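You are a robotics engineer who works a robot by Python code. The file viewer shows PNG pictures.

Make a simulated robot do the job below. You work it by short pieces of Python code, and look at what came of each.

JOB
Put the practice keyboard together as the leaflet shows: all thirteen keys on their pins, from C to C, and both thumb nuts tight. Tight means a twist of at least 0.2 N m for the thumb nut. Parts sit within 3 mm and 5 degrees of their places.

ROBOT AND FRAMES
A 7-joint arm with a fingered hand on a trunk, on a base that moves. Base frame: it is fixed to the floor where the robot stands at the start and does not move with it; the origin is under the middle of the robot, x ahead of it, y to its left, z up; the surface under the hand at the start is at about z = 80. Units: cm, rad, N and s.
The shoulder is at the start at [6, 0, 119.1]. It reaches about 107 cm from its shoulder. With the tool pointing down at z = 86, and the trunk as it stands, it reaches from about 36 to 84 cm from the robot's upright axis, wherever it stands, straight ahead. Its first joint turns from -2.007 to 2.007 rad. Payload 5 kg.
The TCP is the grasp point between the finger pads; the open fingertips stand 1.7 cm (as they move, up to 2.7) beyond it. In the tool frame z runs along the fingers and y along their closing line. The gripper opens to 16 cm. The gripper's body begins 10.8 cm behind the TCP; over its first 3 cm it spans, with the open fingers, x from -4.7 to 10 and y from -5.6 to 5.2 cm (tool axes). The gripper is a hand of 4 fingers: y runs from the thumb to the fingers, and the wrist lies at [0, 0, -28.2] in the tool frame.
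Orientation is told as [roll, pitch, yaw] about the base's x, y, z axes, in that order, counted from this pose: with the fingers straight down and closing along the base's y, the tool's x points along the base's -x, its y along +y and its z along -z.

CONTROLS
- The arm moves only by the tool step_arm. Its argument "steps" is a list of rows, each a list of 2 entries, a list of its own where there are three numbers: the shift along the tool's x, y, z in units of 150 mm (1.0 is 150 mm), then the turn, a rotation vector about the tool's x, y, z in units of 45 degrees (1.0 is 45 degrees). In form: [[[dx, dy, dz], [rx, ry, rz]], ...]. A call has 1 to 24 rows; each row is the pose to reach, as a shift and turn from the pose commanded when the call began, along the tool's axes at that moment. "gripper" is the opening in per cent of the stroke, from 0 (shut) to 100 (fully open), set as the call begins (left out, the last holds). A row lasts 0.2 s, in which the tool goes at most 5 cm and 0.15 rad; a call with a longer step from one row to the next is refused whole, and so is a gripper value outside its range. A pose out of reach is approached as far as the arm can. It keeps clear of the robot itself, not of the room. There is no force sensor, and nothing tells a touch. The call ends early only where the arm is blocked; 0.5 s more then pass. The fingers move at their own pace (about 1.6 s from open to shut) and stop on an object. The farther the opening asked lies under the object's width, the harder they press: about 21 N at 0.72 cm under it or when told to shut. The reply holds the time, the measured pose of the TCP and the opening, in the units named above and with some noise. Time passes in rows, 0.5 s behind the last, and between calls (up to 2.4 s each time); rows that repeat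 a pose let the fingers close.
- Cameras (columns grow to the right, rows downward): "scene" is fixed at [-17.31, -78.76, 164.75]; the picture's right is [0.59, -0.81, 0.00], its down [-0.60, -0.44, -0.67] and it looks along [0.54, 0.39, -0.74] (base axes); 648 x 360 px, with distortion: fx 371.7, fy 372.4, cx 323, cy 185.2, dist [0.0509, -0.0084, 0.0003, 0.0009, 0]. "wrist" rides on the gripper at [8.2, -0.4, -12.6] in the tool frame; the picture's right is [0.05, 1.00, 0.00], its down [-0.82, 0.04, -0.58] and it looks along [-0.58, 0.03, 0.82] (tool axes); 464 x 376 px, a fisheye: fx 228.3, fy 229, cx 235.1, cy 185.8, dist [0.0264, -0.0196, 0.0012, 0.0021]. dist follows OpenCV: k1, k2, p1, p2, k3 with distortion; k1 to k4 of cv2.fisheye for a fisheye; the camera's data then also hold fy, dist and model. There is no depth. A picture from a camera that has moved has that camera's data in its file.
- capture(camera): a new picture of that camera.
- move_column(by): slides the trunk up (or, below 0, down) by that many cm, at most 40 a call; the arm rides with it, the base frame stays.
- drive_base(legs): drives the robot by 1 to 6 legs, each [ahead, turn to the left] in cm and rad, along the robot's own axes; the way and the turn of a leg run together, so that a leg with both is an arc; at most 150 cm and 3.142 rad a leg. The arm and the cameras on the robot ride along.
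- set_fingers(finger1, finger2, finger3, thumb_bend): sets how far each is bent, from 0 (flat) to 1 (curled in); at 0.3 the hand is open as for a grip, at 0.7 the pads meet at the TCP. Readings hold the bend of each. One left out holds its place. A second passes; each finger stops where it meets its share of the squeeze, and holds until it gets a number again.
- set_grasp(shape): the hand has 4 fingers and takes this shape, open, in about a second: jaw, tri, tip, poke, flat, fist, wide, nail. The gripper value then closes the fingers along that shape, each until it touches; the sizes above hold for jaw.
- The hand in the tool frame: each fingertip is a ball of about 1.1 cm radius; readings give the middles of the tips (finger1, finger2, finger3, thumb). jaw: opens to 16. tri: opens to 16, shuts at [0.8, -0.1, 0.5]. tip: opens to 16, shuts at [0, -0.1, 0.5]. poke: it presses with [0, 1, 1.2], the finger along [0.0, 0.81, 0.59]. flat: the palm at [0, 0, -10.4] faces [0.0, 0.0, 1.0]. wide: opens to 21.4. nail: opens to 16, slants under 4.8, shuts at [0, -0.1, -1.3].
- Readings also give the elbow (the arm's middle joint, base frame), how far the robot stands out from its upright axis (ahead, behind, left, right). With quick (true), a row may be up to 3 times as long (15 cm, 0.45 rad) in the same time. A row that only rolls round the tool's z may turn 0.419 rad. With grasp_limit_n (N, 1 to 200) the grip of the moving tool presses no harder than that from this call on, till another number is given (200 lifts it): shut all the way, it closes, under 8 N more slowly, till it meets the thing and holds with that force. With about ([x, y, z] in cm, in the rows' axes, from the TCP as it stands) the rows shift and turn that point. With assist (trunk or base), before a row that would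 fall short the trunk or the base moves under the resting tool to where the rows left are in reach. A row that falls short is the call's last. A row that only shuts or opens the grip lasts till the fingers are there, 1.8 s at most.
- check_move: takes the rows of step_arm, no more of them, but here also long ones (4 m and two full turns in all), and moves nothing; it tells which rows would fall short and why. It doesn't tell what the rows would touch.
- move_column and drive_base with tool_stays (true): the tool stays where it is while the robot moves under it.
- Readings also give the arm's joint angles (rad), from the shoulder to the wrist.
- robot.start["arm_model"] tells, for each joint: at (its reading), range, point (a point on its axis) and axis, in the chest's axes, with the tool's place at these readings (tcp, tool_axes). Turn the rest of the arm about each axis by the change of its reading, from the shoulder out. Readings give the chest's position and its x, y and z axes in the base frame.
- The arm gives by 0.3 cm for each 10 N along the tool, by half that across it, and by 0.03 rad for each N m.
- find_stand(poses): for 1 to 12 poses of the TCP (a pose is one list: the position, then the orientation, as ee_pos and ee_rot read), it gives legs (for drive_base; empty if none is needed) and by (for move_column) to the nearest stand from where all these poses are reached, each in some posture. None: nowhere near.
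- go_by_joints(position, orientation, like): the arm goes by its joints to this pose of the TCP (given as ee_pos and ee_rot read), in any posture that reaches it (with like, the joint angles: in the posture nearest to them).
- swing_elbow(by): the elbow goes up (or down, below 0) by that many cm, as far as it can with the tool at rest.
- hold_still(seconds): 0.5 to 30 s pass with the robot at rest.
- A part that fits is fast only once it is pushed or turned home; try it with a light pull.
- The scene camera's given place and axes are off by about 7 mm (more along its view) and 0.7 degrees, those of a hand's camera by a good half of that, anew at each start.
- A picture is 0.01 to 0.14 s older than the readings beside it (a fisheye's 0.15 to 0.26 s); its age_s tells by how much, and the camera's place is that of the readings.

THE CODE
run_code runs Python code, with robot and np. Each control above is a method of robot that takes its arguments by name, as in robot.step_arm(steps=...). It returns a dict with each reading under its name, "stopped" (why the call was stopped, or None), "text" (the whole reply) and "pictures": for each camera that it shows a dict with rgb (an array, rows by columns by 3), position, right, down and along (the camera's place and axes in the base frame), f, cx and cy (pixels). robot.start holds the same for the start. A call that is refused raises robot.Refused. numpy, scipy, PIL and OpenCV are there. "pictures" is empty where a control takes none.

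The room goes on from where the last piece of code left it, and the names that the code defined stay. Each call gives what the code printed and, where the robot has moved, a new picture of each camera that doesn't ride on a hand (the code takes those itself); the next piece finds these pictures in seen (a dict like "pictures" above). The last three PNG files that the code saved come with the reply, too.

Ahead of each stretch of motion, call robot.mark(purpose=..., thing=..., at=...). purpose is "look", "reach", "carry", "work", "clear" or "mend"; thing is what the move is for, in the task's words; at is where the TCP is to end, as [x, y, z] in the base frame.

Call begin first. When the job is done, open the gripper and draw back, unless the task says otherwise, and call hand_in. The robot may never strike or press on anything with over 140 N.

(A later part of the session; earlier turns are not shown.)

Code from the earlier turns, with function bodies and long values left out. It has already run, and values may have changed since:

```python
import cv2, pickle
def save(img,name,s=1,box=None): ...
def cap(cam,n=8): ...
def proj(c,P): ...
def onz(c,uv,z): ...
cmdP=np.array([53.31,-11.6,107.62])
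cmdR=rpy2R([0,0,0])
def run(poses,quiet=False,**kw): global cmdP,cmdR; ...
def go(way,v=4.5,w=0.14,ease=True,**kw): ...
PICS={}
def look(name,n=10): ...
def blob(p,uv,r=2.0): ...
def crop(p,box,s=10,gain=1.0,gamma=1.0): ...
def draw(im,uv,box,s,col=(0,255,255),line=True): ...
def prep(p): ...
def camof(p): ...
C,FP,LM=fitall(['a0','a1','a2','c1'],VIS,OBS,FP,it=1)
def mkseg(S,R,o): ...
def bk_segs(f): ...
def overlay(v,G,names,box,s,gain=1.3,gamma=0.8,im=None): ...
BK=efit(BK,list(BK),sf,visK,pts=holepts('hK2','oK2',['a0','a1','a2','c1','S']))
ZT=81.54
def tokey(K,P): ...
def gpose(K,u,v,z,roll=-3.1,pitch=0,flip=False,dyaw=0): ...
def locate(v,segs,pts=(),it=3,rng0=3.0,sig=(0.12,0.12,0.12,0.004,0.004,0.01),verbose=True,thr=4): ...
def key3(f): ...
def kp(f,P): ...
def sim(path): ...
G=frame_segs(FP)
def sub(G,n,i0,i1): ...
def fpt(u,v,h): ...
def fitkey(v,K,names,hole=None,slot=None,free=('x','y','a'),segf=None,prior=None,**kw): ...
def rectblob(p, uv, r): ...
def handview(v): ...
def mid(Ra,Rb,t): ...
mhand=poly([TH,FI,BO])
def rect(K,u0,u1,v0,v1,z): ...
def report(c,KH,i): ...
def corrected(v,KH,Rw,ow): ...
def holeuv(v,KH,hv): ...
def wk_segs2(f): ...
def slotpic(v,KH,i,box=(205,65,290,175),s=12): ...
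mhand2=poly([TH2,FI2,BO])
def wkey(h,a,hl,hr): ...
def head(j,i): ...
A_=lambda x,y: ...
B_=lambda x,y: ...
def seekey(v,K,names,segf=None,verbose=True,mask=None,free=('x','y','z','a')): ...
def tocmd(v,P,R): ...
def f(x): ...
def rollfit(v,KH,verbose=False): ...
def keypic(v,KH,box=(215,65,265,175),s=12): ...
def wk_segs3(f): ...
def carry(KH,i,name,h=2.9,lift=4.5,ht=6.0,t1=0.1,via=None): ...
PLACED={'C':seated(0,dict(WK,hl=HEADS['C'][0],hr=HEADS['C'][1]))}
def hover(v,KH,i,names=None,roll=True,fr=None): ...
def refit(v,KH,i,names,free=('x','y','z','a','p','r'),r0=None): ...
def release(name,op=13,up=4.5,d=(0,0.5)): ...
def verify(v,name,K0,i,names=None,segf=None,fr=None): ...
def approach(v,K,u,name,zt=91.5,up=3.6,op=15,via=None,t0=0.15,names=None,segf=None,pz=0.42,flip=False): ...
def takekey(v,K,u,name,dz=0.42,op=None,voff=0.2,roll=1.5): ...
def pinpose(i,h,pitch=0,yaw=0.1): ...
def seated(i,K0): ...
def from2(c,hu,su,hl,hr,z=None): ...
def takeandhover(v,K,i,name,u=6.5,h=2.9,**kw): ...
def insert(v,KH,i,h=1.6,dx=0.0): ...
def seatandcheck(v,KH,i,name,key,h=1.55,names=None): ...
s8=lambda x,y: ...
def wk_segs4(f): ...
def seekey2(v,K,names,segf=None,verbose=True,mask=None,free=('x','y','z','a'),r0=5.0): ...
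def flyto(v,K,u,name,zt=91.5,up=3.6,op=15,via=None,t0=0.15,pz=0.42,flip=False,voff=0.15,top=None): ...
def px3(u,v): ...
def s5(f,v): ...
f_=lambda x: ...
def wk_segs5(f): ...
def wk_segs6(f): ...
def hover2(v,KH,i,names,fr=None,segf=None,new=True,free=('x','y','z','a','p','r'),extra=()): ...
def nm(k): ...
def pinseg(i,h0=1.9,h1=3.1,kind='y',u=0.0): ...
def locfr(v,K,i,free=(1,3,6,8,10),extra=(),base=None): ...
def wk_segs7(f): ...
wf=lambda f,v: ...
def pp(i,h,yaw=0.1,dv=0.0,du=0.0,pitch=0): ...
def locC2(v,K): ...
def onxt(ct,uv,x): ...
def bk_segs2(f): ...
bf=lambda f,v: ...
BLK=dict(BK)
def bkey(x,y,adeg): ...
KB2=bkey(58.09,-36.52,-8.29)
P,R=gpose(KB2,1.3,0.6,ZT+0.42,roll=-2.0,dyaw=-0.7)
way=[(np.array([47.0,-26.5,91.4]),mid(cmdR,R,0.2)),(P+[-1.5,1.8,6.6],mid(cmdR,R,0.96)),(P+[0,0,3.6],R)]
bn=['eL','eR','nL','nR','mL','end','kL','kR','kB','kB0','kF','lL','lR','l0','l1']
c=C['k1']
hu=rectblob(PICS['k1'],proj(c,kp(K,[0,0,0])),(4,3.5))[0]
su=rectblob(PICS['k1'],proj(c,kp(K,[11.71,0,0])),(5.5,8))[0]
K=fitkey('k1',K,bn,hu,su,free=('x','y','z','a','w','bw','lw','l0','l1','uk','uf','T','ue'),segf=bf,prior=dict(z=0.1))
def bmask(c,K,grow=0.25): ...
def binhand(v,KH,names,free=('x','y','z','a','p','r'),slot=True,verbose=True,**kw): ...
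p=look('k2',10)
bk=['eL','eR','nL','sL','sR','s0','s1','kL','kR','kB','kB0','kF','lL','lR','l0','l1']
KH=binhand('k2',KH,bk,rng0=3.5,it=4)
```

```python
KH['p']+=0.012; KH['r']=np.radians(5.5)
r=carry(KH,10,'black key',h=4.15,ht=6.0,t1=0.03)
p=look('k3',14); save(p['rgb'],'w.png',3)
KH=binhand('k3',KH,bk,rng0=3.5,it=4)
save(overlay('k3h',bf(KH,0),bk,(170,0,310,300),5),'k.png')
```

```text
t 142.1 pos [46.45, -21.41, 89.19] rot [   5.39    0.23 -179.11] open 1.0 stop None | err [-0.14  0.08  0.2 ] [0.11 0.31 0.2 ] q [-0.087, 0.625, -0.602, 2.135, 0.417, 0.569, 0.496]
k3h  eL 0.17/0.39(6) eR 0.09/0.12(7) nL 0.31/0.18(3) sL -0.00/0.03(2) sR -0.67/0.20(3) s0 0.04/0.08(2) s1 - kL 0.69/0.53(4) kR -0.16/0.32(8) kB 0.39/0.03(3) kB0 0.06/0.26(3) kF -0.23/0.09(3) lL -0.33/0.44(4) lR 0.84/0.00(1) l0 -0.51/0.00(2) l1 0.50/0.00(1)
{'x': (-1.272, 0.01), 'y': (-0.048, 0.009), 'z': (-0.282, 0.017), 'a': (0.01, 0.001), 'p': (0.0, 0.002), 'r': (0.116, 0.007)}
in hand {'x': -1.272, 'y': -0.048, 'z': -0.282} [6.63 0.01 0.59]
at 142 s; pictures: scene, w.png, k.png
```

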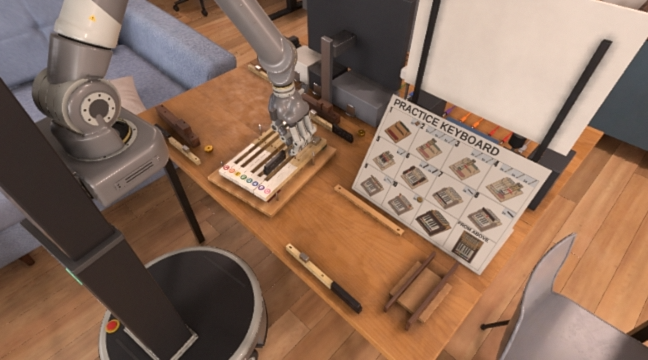

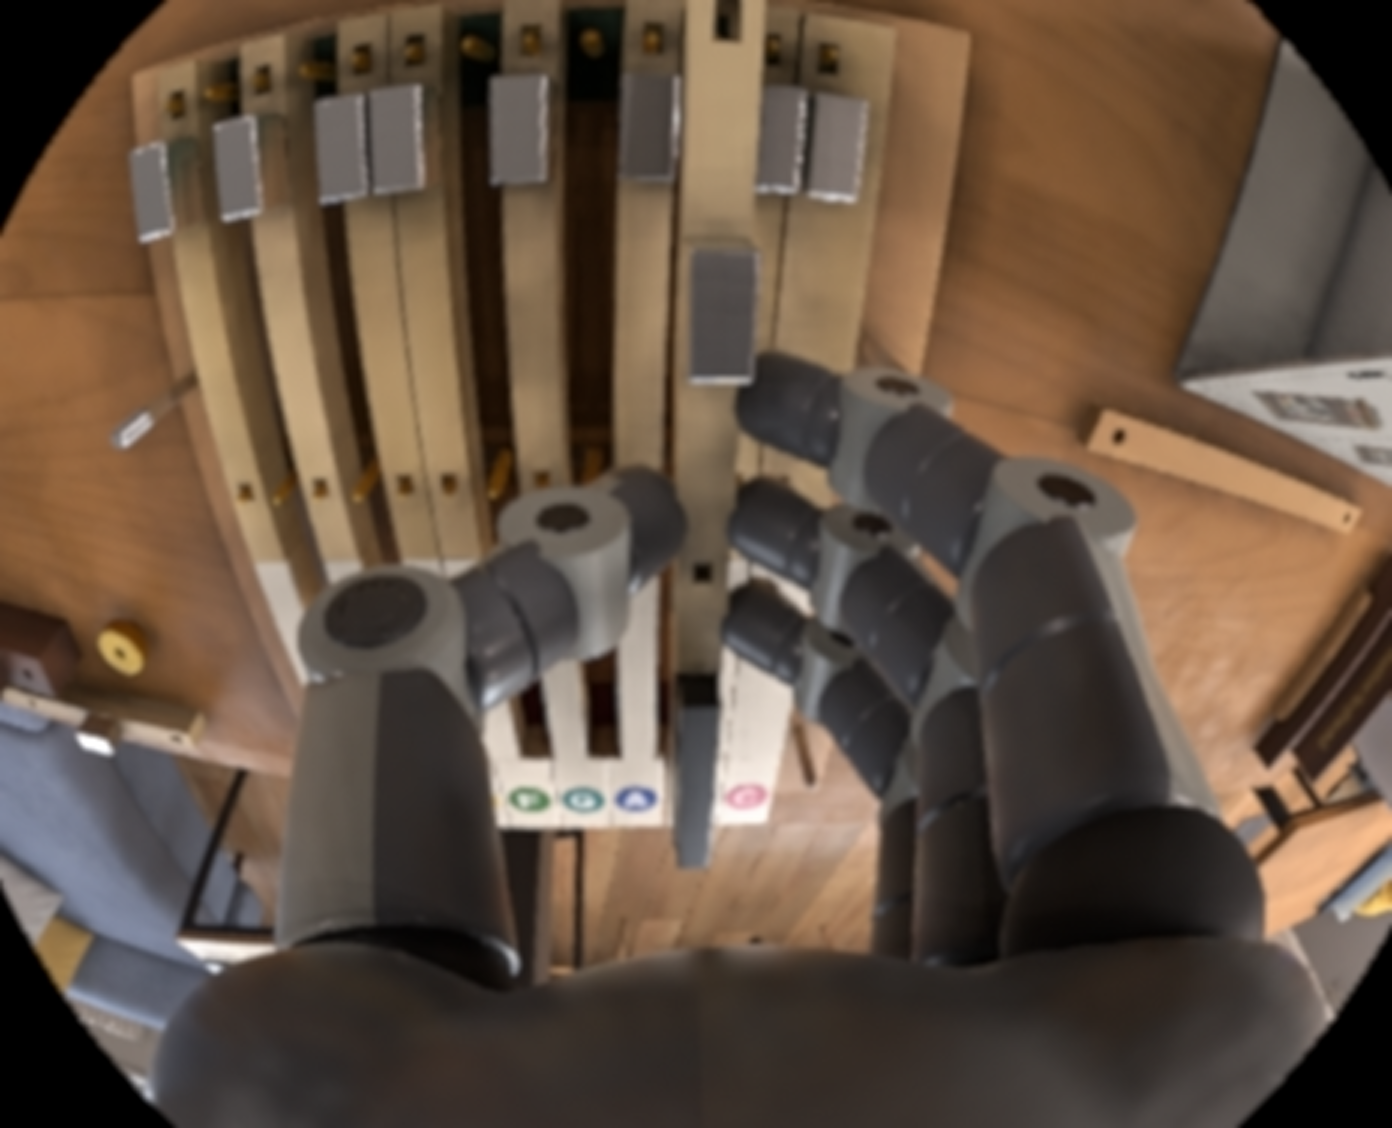

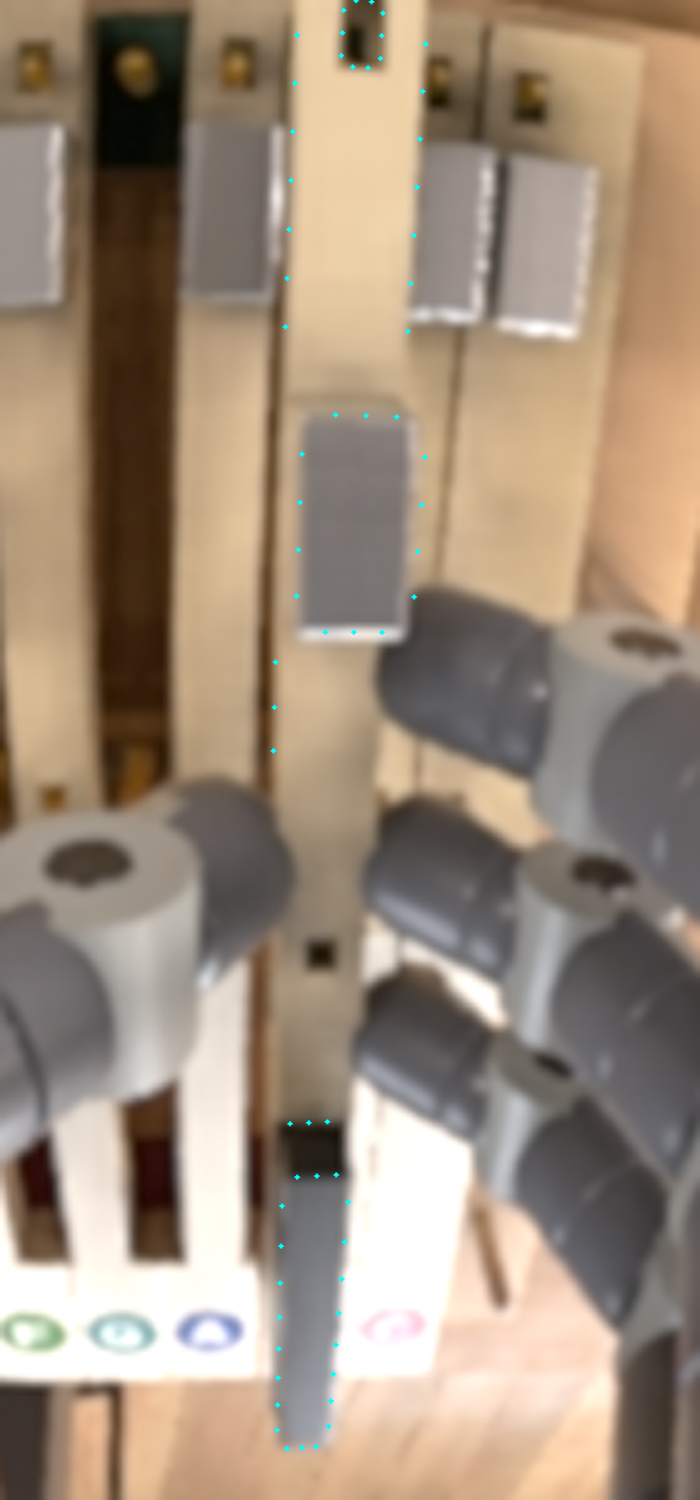

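```python
def bk_segs3(f):
    w=f['w']/2
    return bk_segs2(f)+[('eL0',(8.4,w,-1.8),(11.6,w,-1.8),'e',8),('nL0',(1.5,w,-1.8),(4.4,w,-1.8),'e',4),('oL0',(-3.2,w,-1.8),(-2.2,w,-1.8),'e',3),('oR',(-2.9,-w,0),(-2.6,-w,0),'e',2)]
bf=lambda f,v: mkseg(bk_segs3(f),*key3(f))
v='k3'; p=PICS[v]
Kt=dict(KH); Kt.update(w=1.30,lw=1.15,r=np.radians(5),z=-0.42,x=-1.36)
bk=['eL0','nL0','eR','sL','sR','s0','kR','kB','kB0','kF','lL','lR','l1']
Kt=binhand(v,Kt,bk,rng0=1.8)
def bpic(v,K,i,box=(195,0,295,135),s=8):
    box=np.array(box); hv=v+'h'; im=crop(PICS[v],box,s,1.4,0.8); im2=im.copy(); w=K['w']/2
    draw(im,proj(C[hv],rect(K,11.71-.37,11.71+.37,-.2,.2,0)),box,s); draw(im,proj(C[hv],rect(K,2,12.8,-w,w,0)),box,s); draw(im,proj(C[hv],rect(K,2,12.8,-w,w,-1.8)),box,s,(255,0,255))
    draw(im,proj(C[hv],rect(K,K['l0'],K['l1'],-K['lw']/2,K['lw']/2,K['lh'])),box,s,(255,255,0))
    if v in C:
        for j in range(max(0,i-2),min(13,i+3)): draw(im,proj(C[v],[fpt(FP['ub'],FP['v0']-j*FP['pitch'],h) for h in (1.1,3.5)]),box,s,(255,0,0))
    return np.hstack([im,im2])
p['mask']=mhand|bmask(C[v+'h'],Kt,0.15)
def qseg(i,h0=2.4,h1=3.2): return ('Q%d'%i,)+pinseg(i,h0,h1,u=FP['ub'])[1:]
segs=[sub(G,'bR',12,24),sub(G,'bL',14,24),sub(G,'dR',0,4),sub(G,'sL',3,6),pinseg(1,2.5),pinseg(3,2.4),pinseg(6,2.0),qseg(1,2.6),qseg(3,2.4),qseg(6,1.6)]+[(k+'F',)+wf(PLACED[k],0)['F'] for k in ('F','G','A')]
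c=locate(v,segs,sig=(0.2,0.2,0.2,0.003,0.003,0.01)); report(c,Kt,10)
save(bpic(v,Kt,10),'k.png')
box=np.array((30,0,340,290)); im=crop(p,box,5,1.3,0.8)
for n,P,T,k in segs: draw(im,proj(c,P),box,5,line=False)
for k,Kp in PLACED.items(): draw(im,proj(c,rect(Kp,8.39,10.72,-.58,.58,1.78)),box,5,(255,0,0))
save(im,'w.png')
```

```text
k3h  eL0 -0.23/0.60(7) nL0 0.02/0.35(4) eR 0.28/0.11(7) sL 0.37/0.05(2) sR -0.27/0.18(3) s0 -0.09/0.12(2) kR 0.19/0.36(8) kB 0.34/0.11(3) kB0 0.02/0.16(3) kF -0.08/0.14(3) lL -0.32/0.41(4) lR -0.44/0.00(1) l1 0.11/0.00(1)
{'x': (-1.281, 0.01), 'y': (-0.104, 0.007), 'z': (-0.286, 0.018), 'a': (0.013, 0.001), 'p': (-0.001, 0.002), 'r': (0.072, 0.004)}
in hand {'x': -1.281, 'y': -0.104, 'z': -0.286} [ 4.12 -0.06  0.77]
 bR -0.02/0.08(8) bL -0.06/0.12(8) dR 0.02/0.10(4) sL 0.01/0.26(2) P1 -0.21/0.10(5) P3 0.01/0.07(5) P6 0.01/0.05(5) Q1 -0.15/0.48(5) Q3 0.30/0.16(5) Q6 -0.42/0.56(5) FF 0.27/0.16(4) GF 0.09/0.10(4) AF -0.21/0.08(4)
k3 true-cmd [-0.007  0.238  0.054] [0.3  0.08 0.05] true-read [ 0.108  0.181 -0.135] [ 0.19 -0.23 -0.15] sd [0.017 0.016 0.019] [0.09 0.06 0.06]
hole-pin [-0.01  -0.089  4.339] slot-pin [-0.011  0.096  4.431] rpy [-1.07 -0.46  0.9 ]
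at 142 s; pictures: k.png, w.png
```

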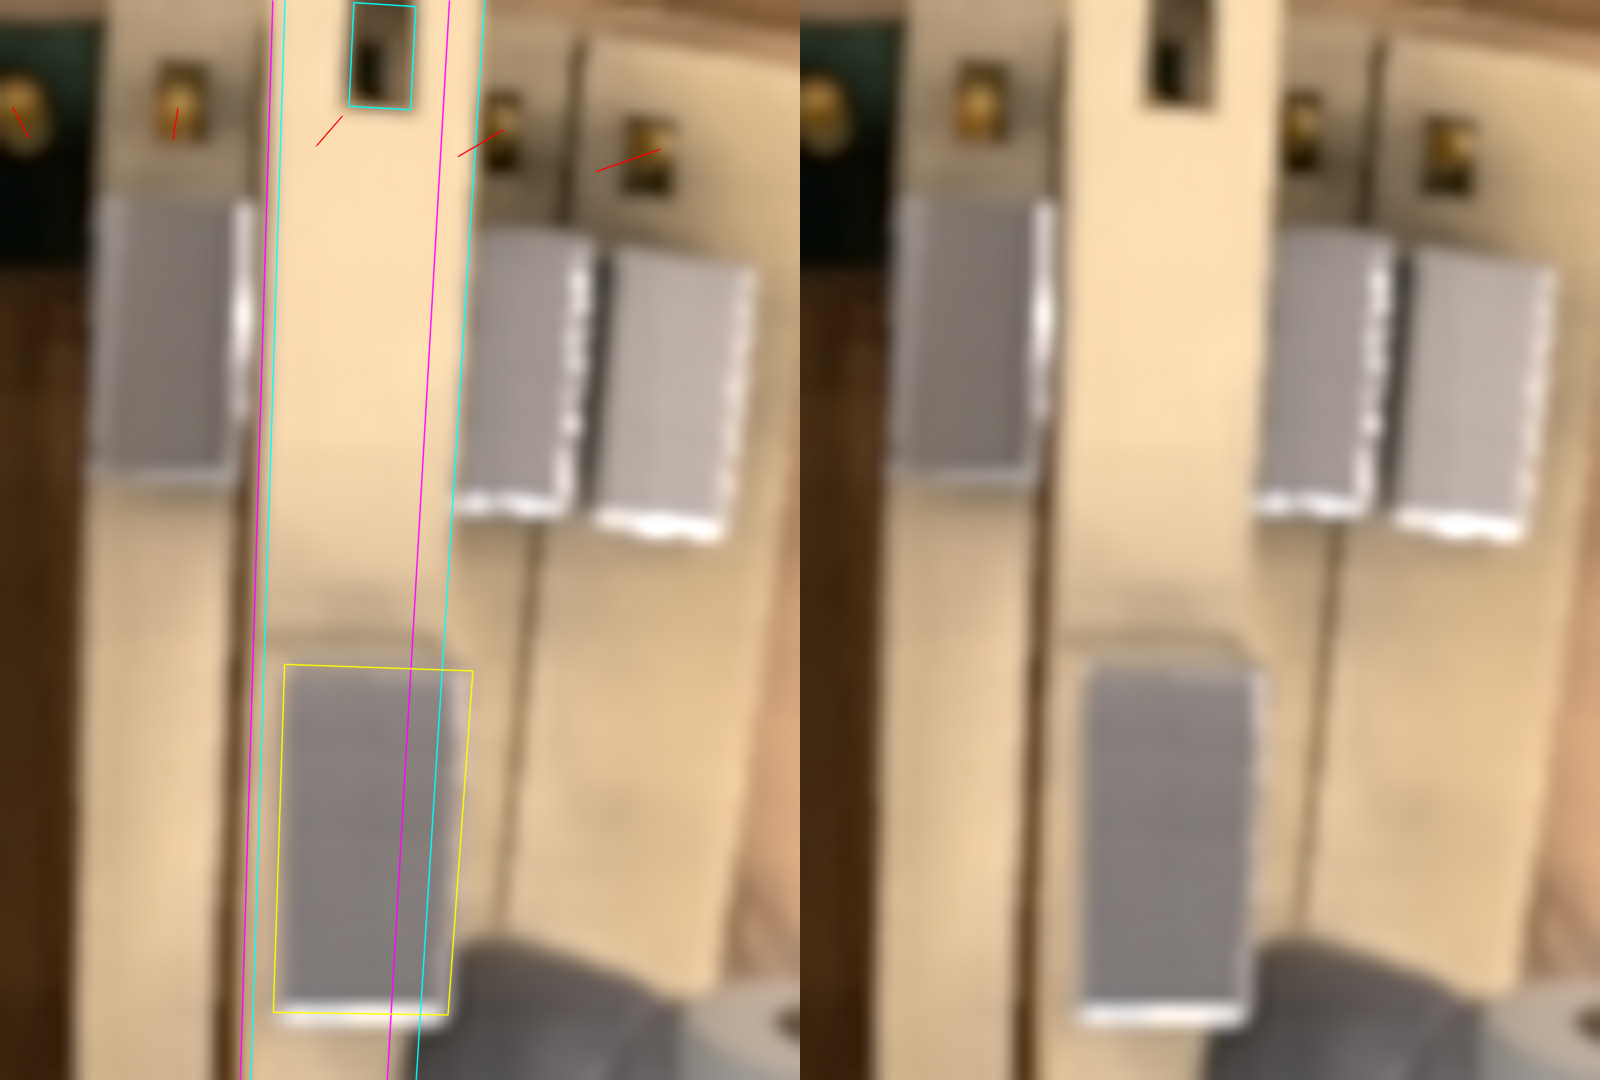

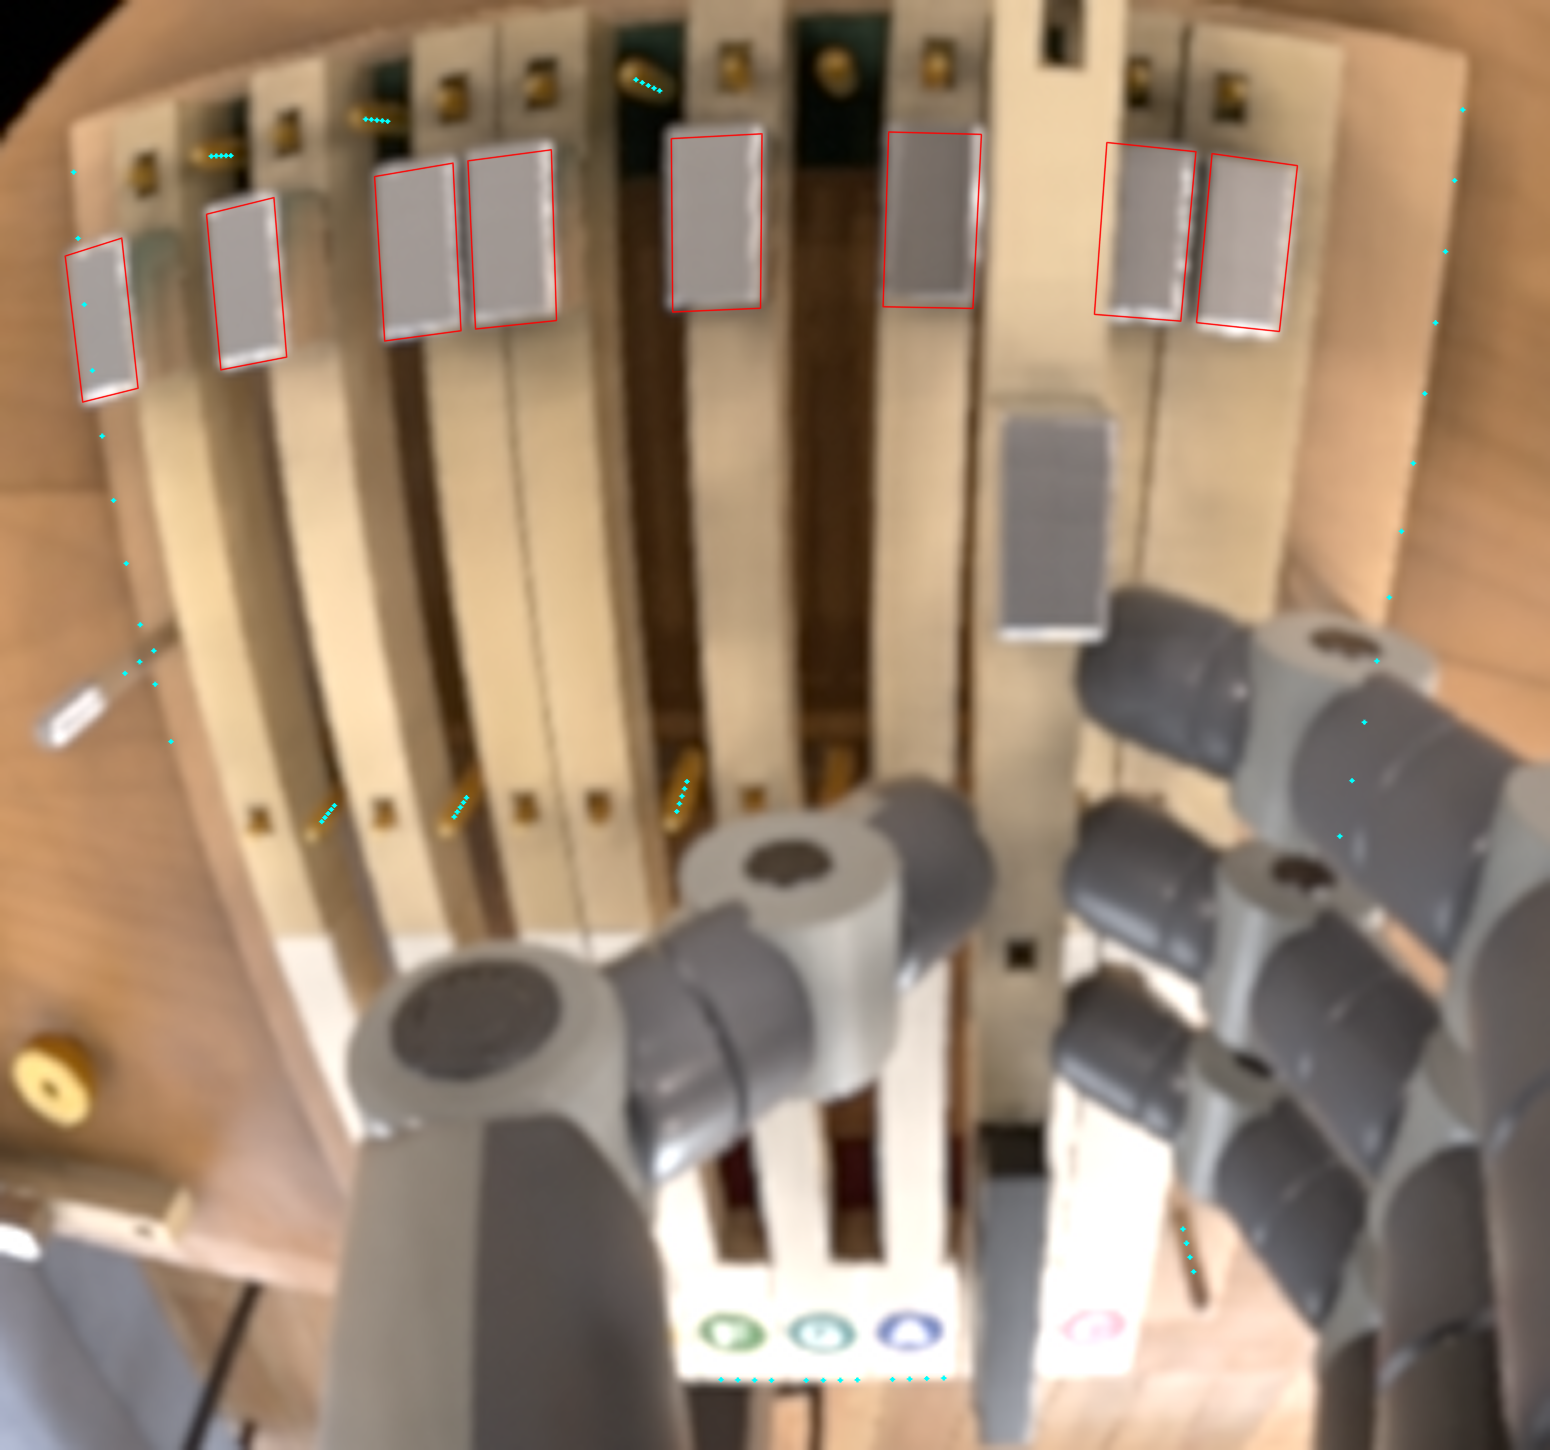

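```python
BLK.update(w=1.30,lw=1.15,lh=1.78); Kt['lh']=1.78
Kt=binhand('k3',Kt,bk,rng0=1.5,verbose=False); report(C['k3'],Kt,10)
def leadsegs(ks):
    out=[]
    for k in ks:
        Kp=PLACED[k]; R,o=key3(Kp); S=mkseg([(k+'l0',(8.38,-.35,1.78),(8.38,.35,1.78),'e',3)],R,o); out+=[(n,)+S[n] for n in S]
    return out
def locB(v,K,i,segs,grow=0.15,hm=None):
    p=PICS[v]; p['mask']=(mhand if hm is None else hm)|bmask(C[v+'h'],K,grow)
    c=locate(v,segs,sig=(0.2,0.2,0.2,0.003,0.003,0.01)); return report(c,K,i)
segs10=segs
run([corrected('k3',Kt,*pp(10,x,0.15,0.01)) for x in (4.1,3.85)])
p=look('k4',14); K4_=binhand('k4',Kt,bk,rng0=1.8); a,b=locB('k4',K4_,10,segs10)
save(bpic('k4',K4_,10),'k.png')
```

```text
in hand {'x': -1.275, 'y': -0.104, 'z': -0.286} [3.94 0.01 0.77]
hole-pin [-0.005 -0.094  4.339] slot-pin [-0.007  0.09   4.416] rpy [-1.26 -0.39  0.9 ]
t 142.8 pos [46.65, -21.51, 88.64] rot [4.3000e+00 1.7000e-01 1.7974e+02] open 1.0 stop None | err [ 0.04 -0.05  0.15] [-0.05 -0.03 -0.21] q [-0.061, 0.637, -0.586, 2.122, 0.431, 0.585, 0.485]
k4h  eL0 0.09/0.25(8) nL0 -0.23/0.43(4) eR 0.06/0.12(7) sL 0.12/0.06(2) sR -0.51/0.18(3) s0 0.14/0.11(2) kR 0.27/0.43(8) kB 0.29/0.06(3) kB0 0.03/0.14(3) kF -0.11/0.08(3) lL 0.04/0.67(4) lR -0.05/0.00(1) l1 -0.39/0.00(1)
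{'x': (-1.269, 0.011), 'y': (-0.098, 0.007), 'z': (-0.273, 0.018), 'a': (0.014, 0.001), 'p': (-0.001, 0.002), 'r': (0.076, 0.004)}
in hand {'x': -1.269, 'y': -0.098, 'z': -0.273} [ 4.33 -0.07  0.8 ]
 bR 0.02/0.08(8) bL -0.07/0.19(8) dR -0.11/0.21(4) sL -0.18/0.33(2) P1 -0.10/0.11(5) P3 -0.02/0.07(5) P6 0.01/0.13(5) Q1 0.52/0.12(5) Q3 -0.16/0.58(5) Q6 -0.75/0.38(5) FF 0.26/0.23(4) GF 0.06/0.14(4) AF -0.11/0.14(4)
k4 true-cmd [-0.035  0.163  0.113] [ 0.11 -0.15 -0.26] true-read [-0.048  0.209  0.028] [ 0.17 -0.12 -0.05] sd [0.019 0.017 0.02 ] [0.1  0.06 0.07]
hole-pin [-0.013 -0.056  3.916] slot-pin [-0.014 -0.082  3.979] rpy [ 0.19 -0.31 -0.12]
at 143 s; pictures: scene, k.png
```

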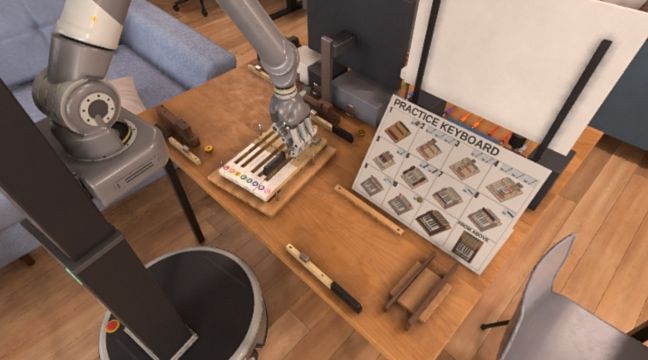

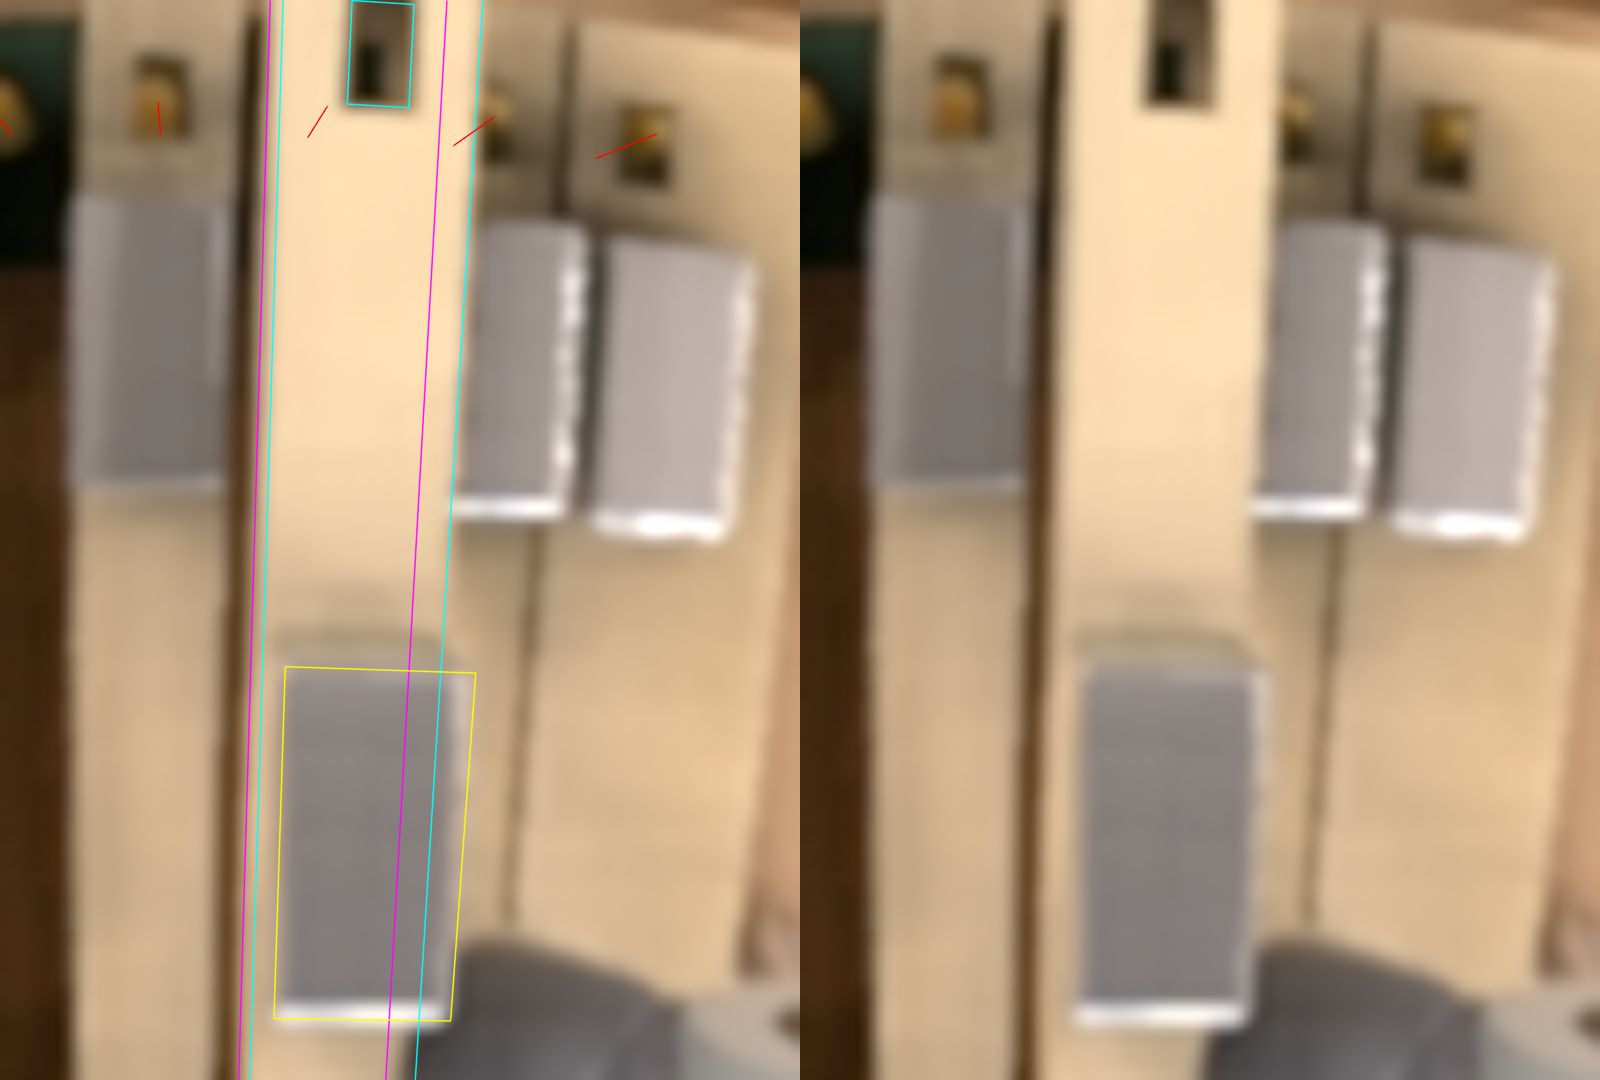

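```python
run([corrected('k4',K4_,*pp(10,x,0.1,0.01)) for x in (3.75,3.3,2.75)])
p=look('k5',14); K5_=binhand('k5',K4_,bk,rng0=1.8); a,b=locB('k5',K5_,10,segs10)
save(bpic('k5',K5_,10),'k.png')
```

```text
t 143.8 pos [46.52, -21.42, 87.43] rot [   4.35   -0.34 -179.79] open 1.0 stop None | err [-0.11 -0.03  0.11] [0.09 0.18 0.04] q [-0.049, 0.665, -0.565, 2.119, 0.45, 0.56, 0.48]
k5h  eL0 -0.12/0.47(8) nL0 0.43/0.30(4) eR 0.10/0.13(7) sL 0.26/0.03(2) sR -0.34/0.13(3) s0 0.10/0.07(2) kR 0.03/0.41(8) kB 0.31/0.13(3) kB0 0.08/0.08(3) kF -0.19/0.11(3) lL -0.10/0.52(4) lR 0.04/0.95(2) l1 -0.31/0.00(1)
{'x': (-1.271, 0.011), 'y': (-0.113, 0.008), 'z': (-0.279, 0.017), 'a': (0.015, 0.001), 'p': (-0.0, 0.002), 'r': (0.043, 0.004)}
in hand {'x': -1.271, 'y': -0.113, 'z': -0.279} [ 2.48 -0.    0.84]
 bR 0.00/0.10(8) bL -0.06/0.13(8) dR 0.04/0.05(4) sL -0.36/0.11(2) P1 -0.32/0.07(5) P3 -0.10/0.03(5) P6 0.54/0.18(4) Q1 0.11/0.18(5) Q3 0.30/0.20(5) Q6 -0.55/0.84(5) FF 0.29/0.17(4) GF 0.05/0.12(4) AF -0.15/0.04(4)
k5 true-cmd [-0.045  0.213  0.072] [ 0.27 -0.04 -0.08] true-read [-0.019  0.162 -0.043] [ 0.18 -0.22 -0.11] sd [0.016 0.017 0.018] [0.1  0.06 0.06]
hole-pin [-0.018 -0.021  2.707] slot-pin [-0.018  0.044  2.669] rpy [-1.69  0.18  0.32]
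at 144 s; pictures: scene, k.png
```

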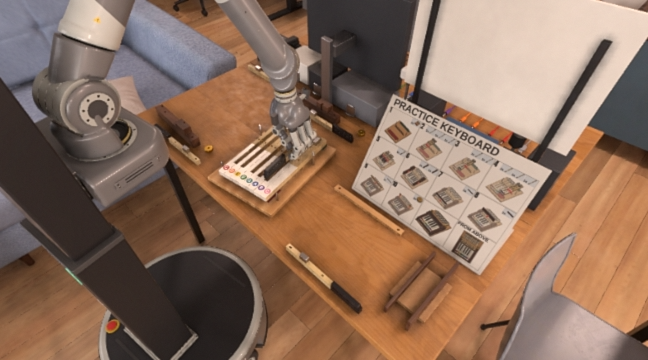

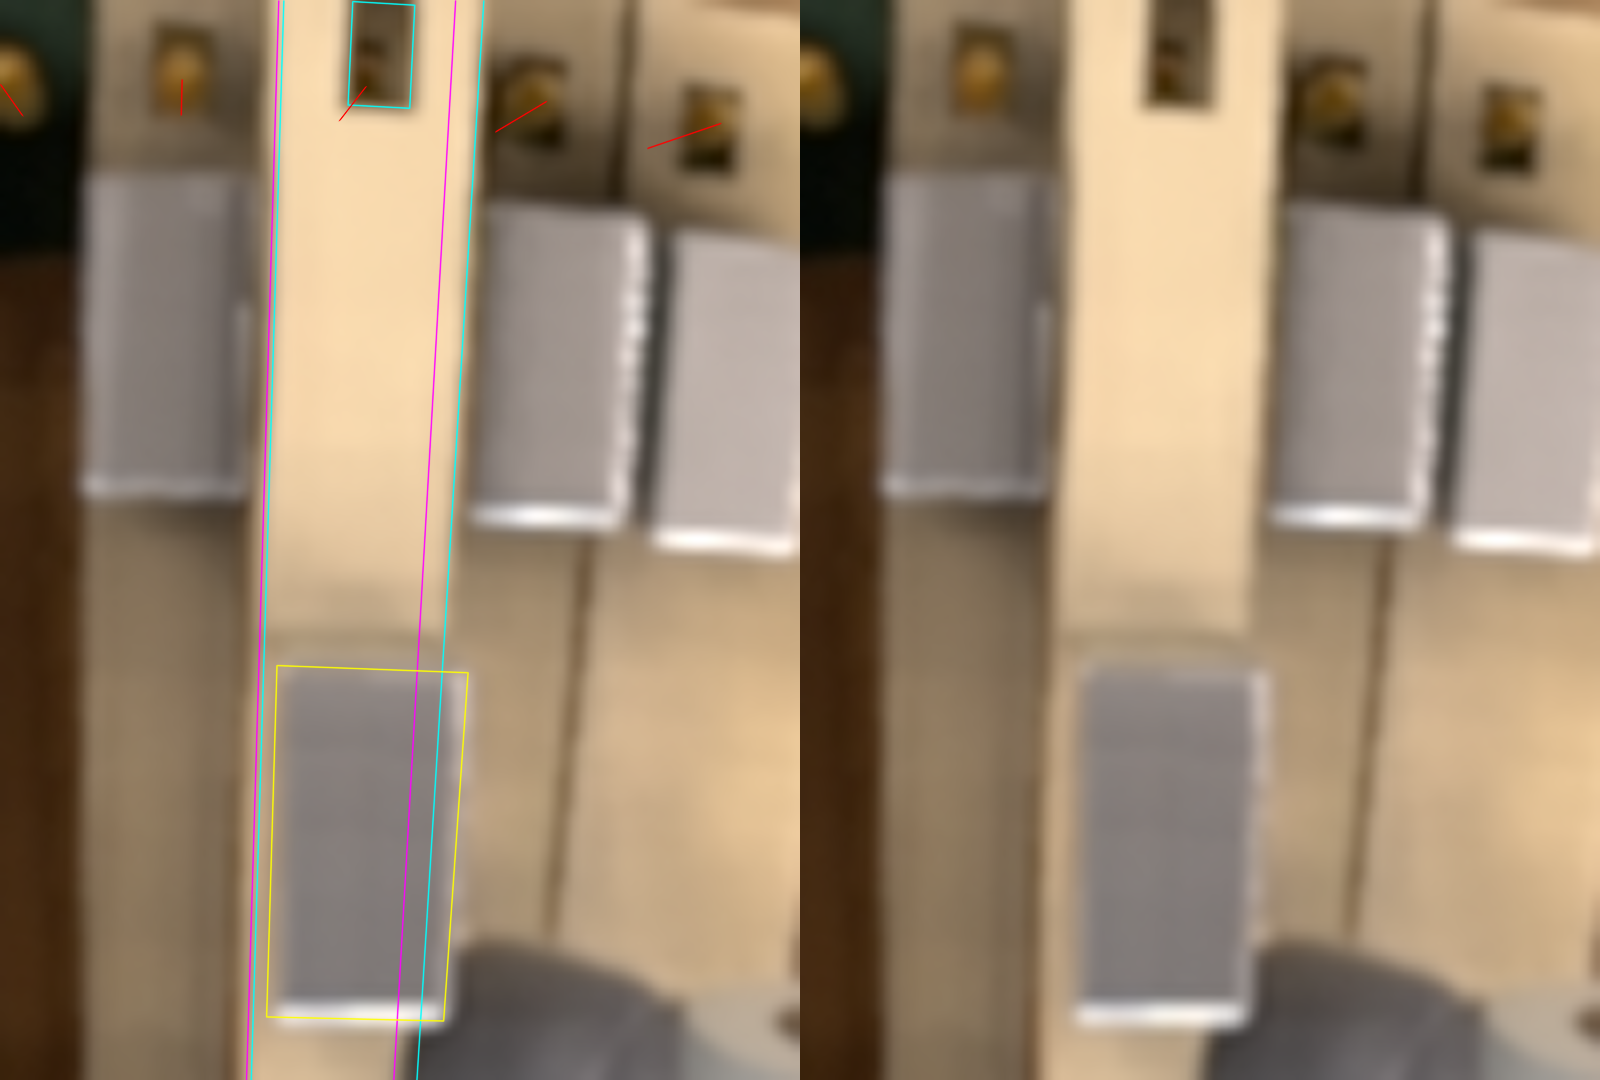

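```python
P0=cmdP.copy(); run([(P0+[0.01,0,-d],cmdR) for d in (0.3,0.65,1.0)])
K5_['r']=np.radians(3.8)
p=look('k6',14); K6_=binhand('k6',K5_,bk,rng0=1.8); a,b=locB('k6',K6_,10,segs10)
save(bpic('k6',K6_,10),'k.png'); save(p['rgb'],'w.png',3)
```

```text
t 144.8 pos [46.64, -21.31, 86.74] rot [ 4.1800e+00 -1.7000e-01 -1.7968e+02] open 1.02 stop None | err [-0.    0.08  0.42] [0.26 0.01 0.15] q [-0.031, 0.681, -0.545, 2.112, 0.469, 0.546, 0.471]
k6h  eL0 -0.54/0.41(6) nL0 -0.14/0.15(4) eR 0.37/0.13(7) sL 0.72/0.02(2) sR 0.00/0.04(3) s0 -0.31/0.03(2) kR 0.15/0.30(8) kB 0.21/0.09(3) kB0 -0.14/0.10(3) kF 0.11/0.03(3) lL -0.51/0.78(4) lR -0.32/0.17(4) l1 0.25/0.04(3)
{'x': (-1.308, 0.013), 'y': (-0.141, 0.007), 'z': (-0.268, 0.024), 'a': (0.009, 0.001), 'p': (-0.009, 0.002), 'r': (0.058, 0.004)}
in hand {'x': -1.308, 'y': -0.141, 'z': -0.268} [ 3.34 -0.51  0.51]
 bR -0.01/0.08(8) bL -0.20/0.51(9) dR 0.16/0.09(4) sL -0.46/0.12(2) P1 -0.26/0.15(5) P3 0.14/0.06(5) P6 - Q1 0.04/0.33(5) Q3 0.17/0.32(5) Q6 -0.01/0.63(5) FF 0.16/0.21(3) GF 0.07/0.21(4) AF -0.11/0.08(3)
k6 true-cmd [0.062 0.188 0.246] [ 0.61 -0.21 -0.15] true-read [ 0.033  0.127 -0.045] [ 0.35 -0.22 -0.3 ] sd [0.017 0.017 0.02 ] [0.1  0.06 0.07]
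hole-pin [ 0.085 -0.034  1.89 ] slot-pin [ 0.084 -0.045  1.997] rpy [-0.49 -0.52 -0.06]
at 145 s; pictures: scene, k.png, w.png
```

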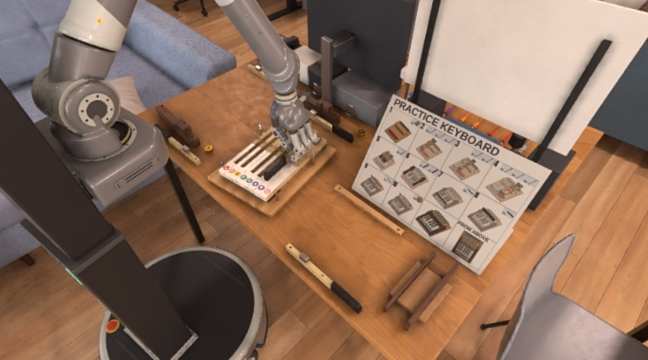

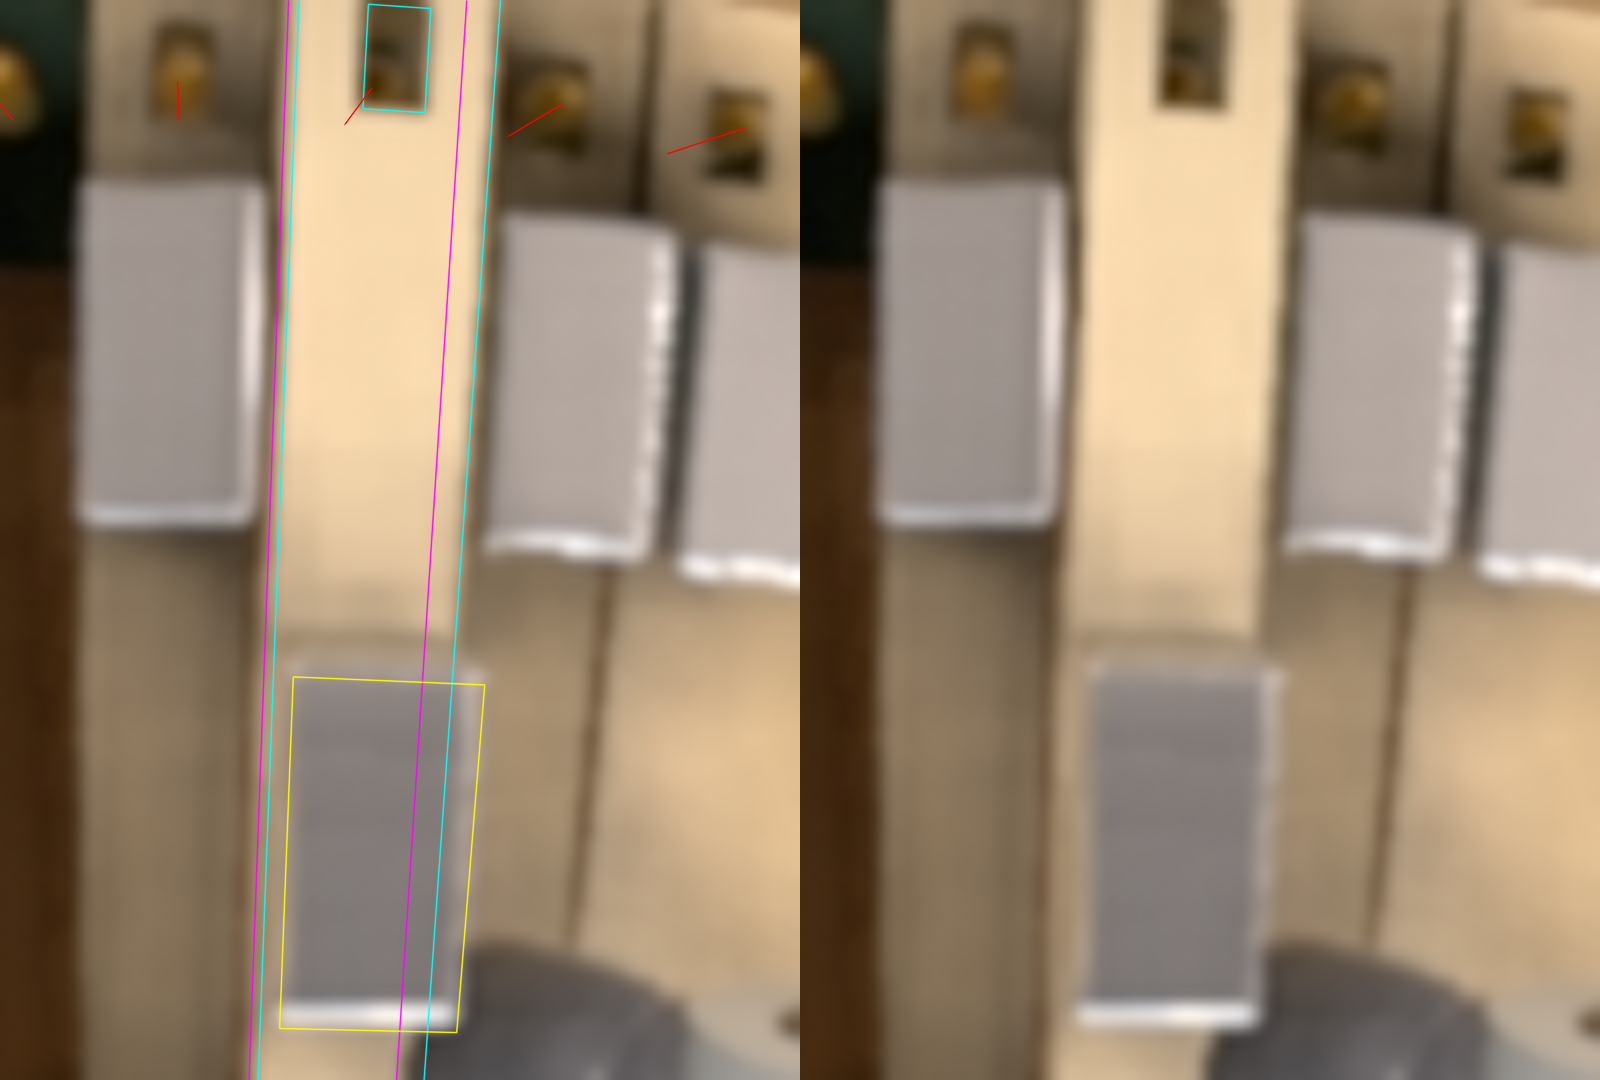

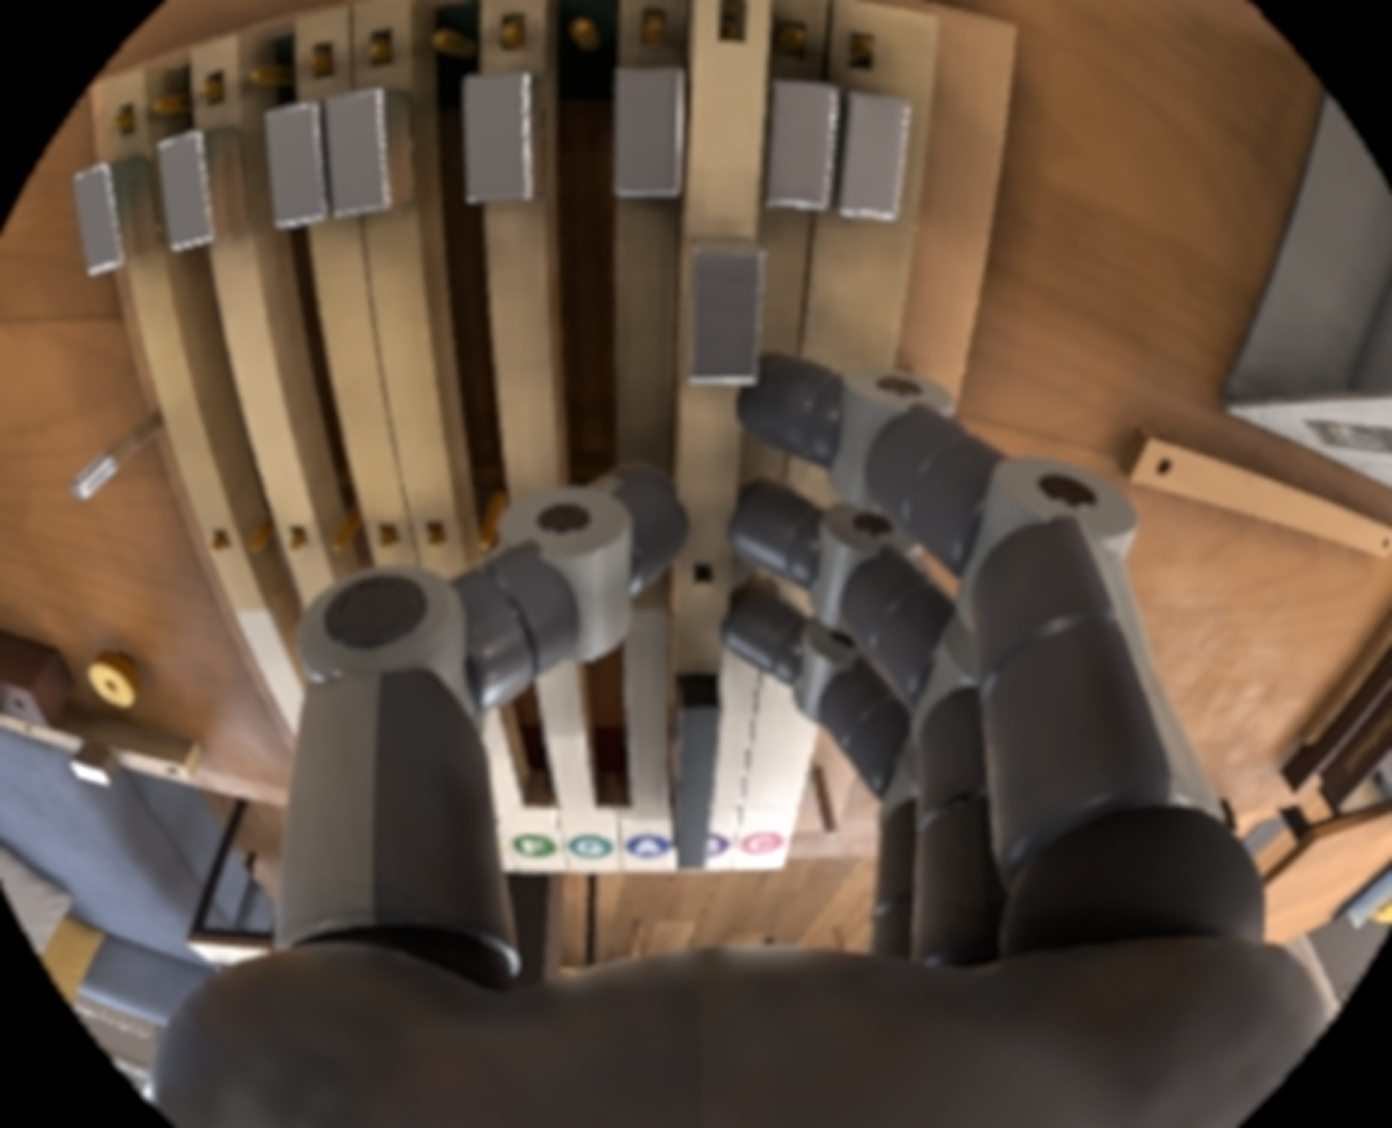

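```python
P0=cmdP.copy(); robot.mark(purpose='clear',thing='black key',at=list(map(float,P0+[0,0,4.8])))
run([(P0+[0,0,0.1],cmdR),(P0+[0,0,0.25],cmdR),(P0+[0,0,1.0],cmdR),(P0+[0,0,2.8],cmdR),(P0+[0,0,4.8],cmdR)],gripper=13)
p=look('k7',12); save(p['rgb'],'w.png',3)
ps=cap('scene',8); save(ps['rgb'],'s.png',8,(205,105,345,220))
```

```text
t 146.3 pos [46.63, -21.44, 91.2] rot [   4.35   -0.23 -179.85] open 2.11 stop None | err [-0.01 -0.05  0.08] [ 0.09  0.06 -0.02] q [-0.112, 0.592, -0.639, 2.122, 0.361, 0.644, 0.511]
at 146 s; pictures: scene, w.png, s.png
```

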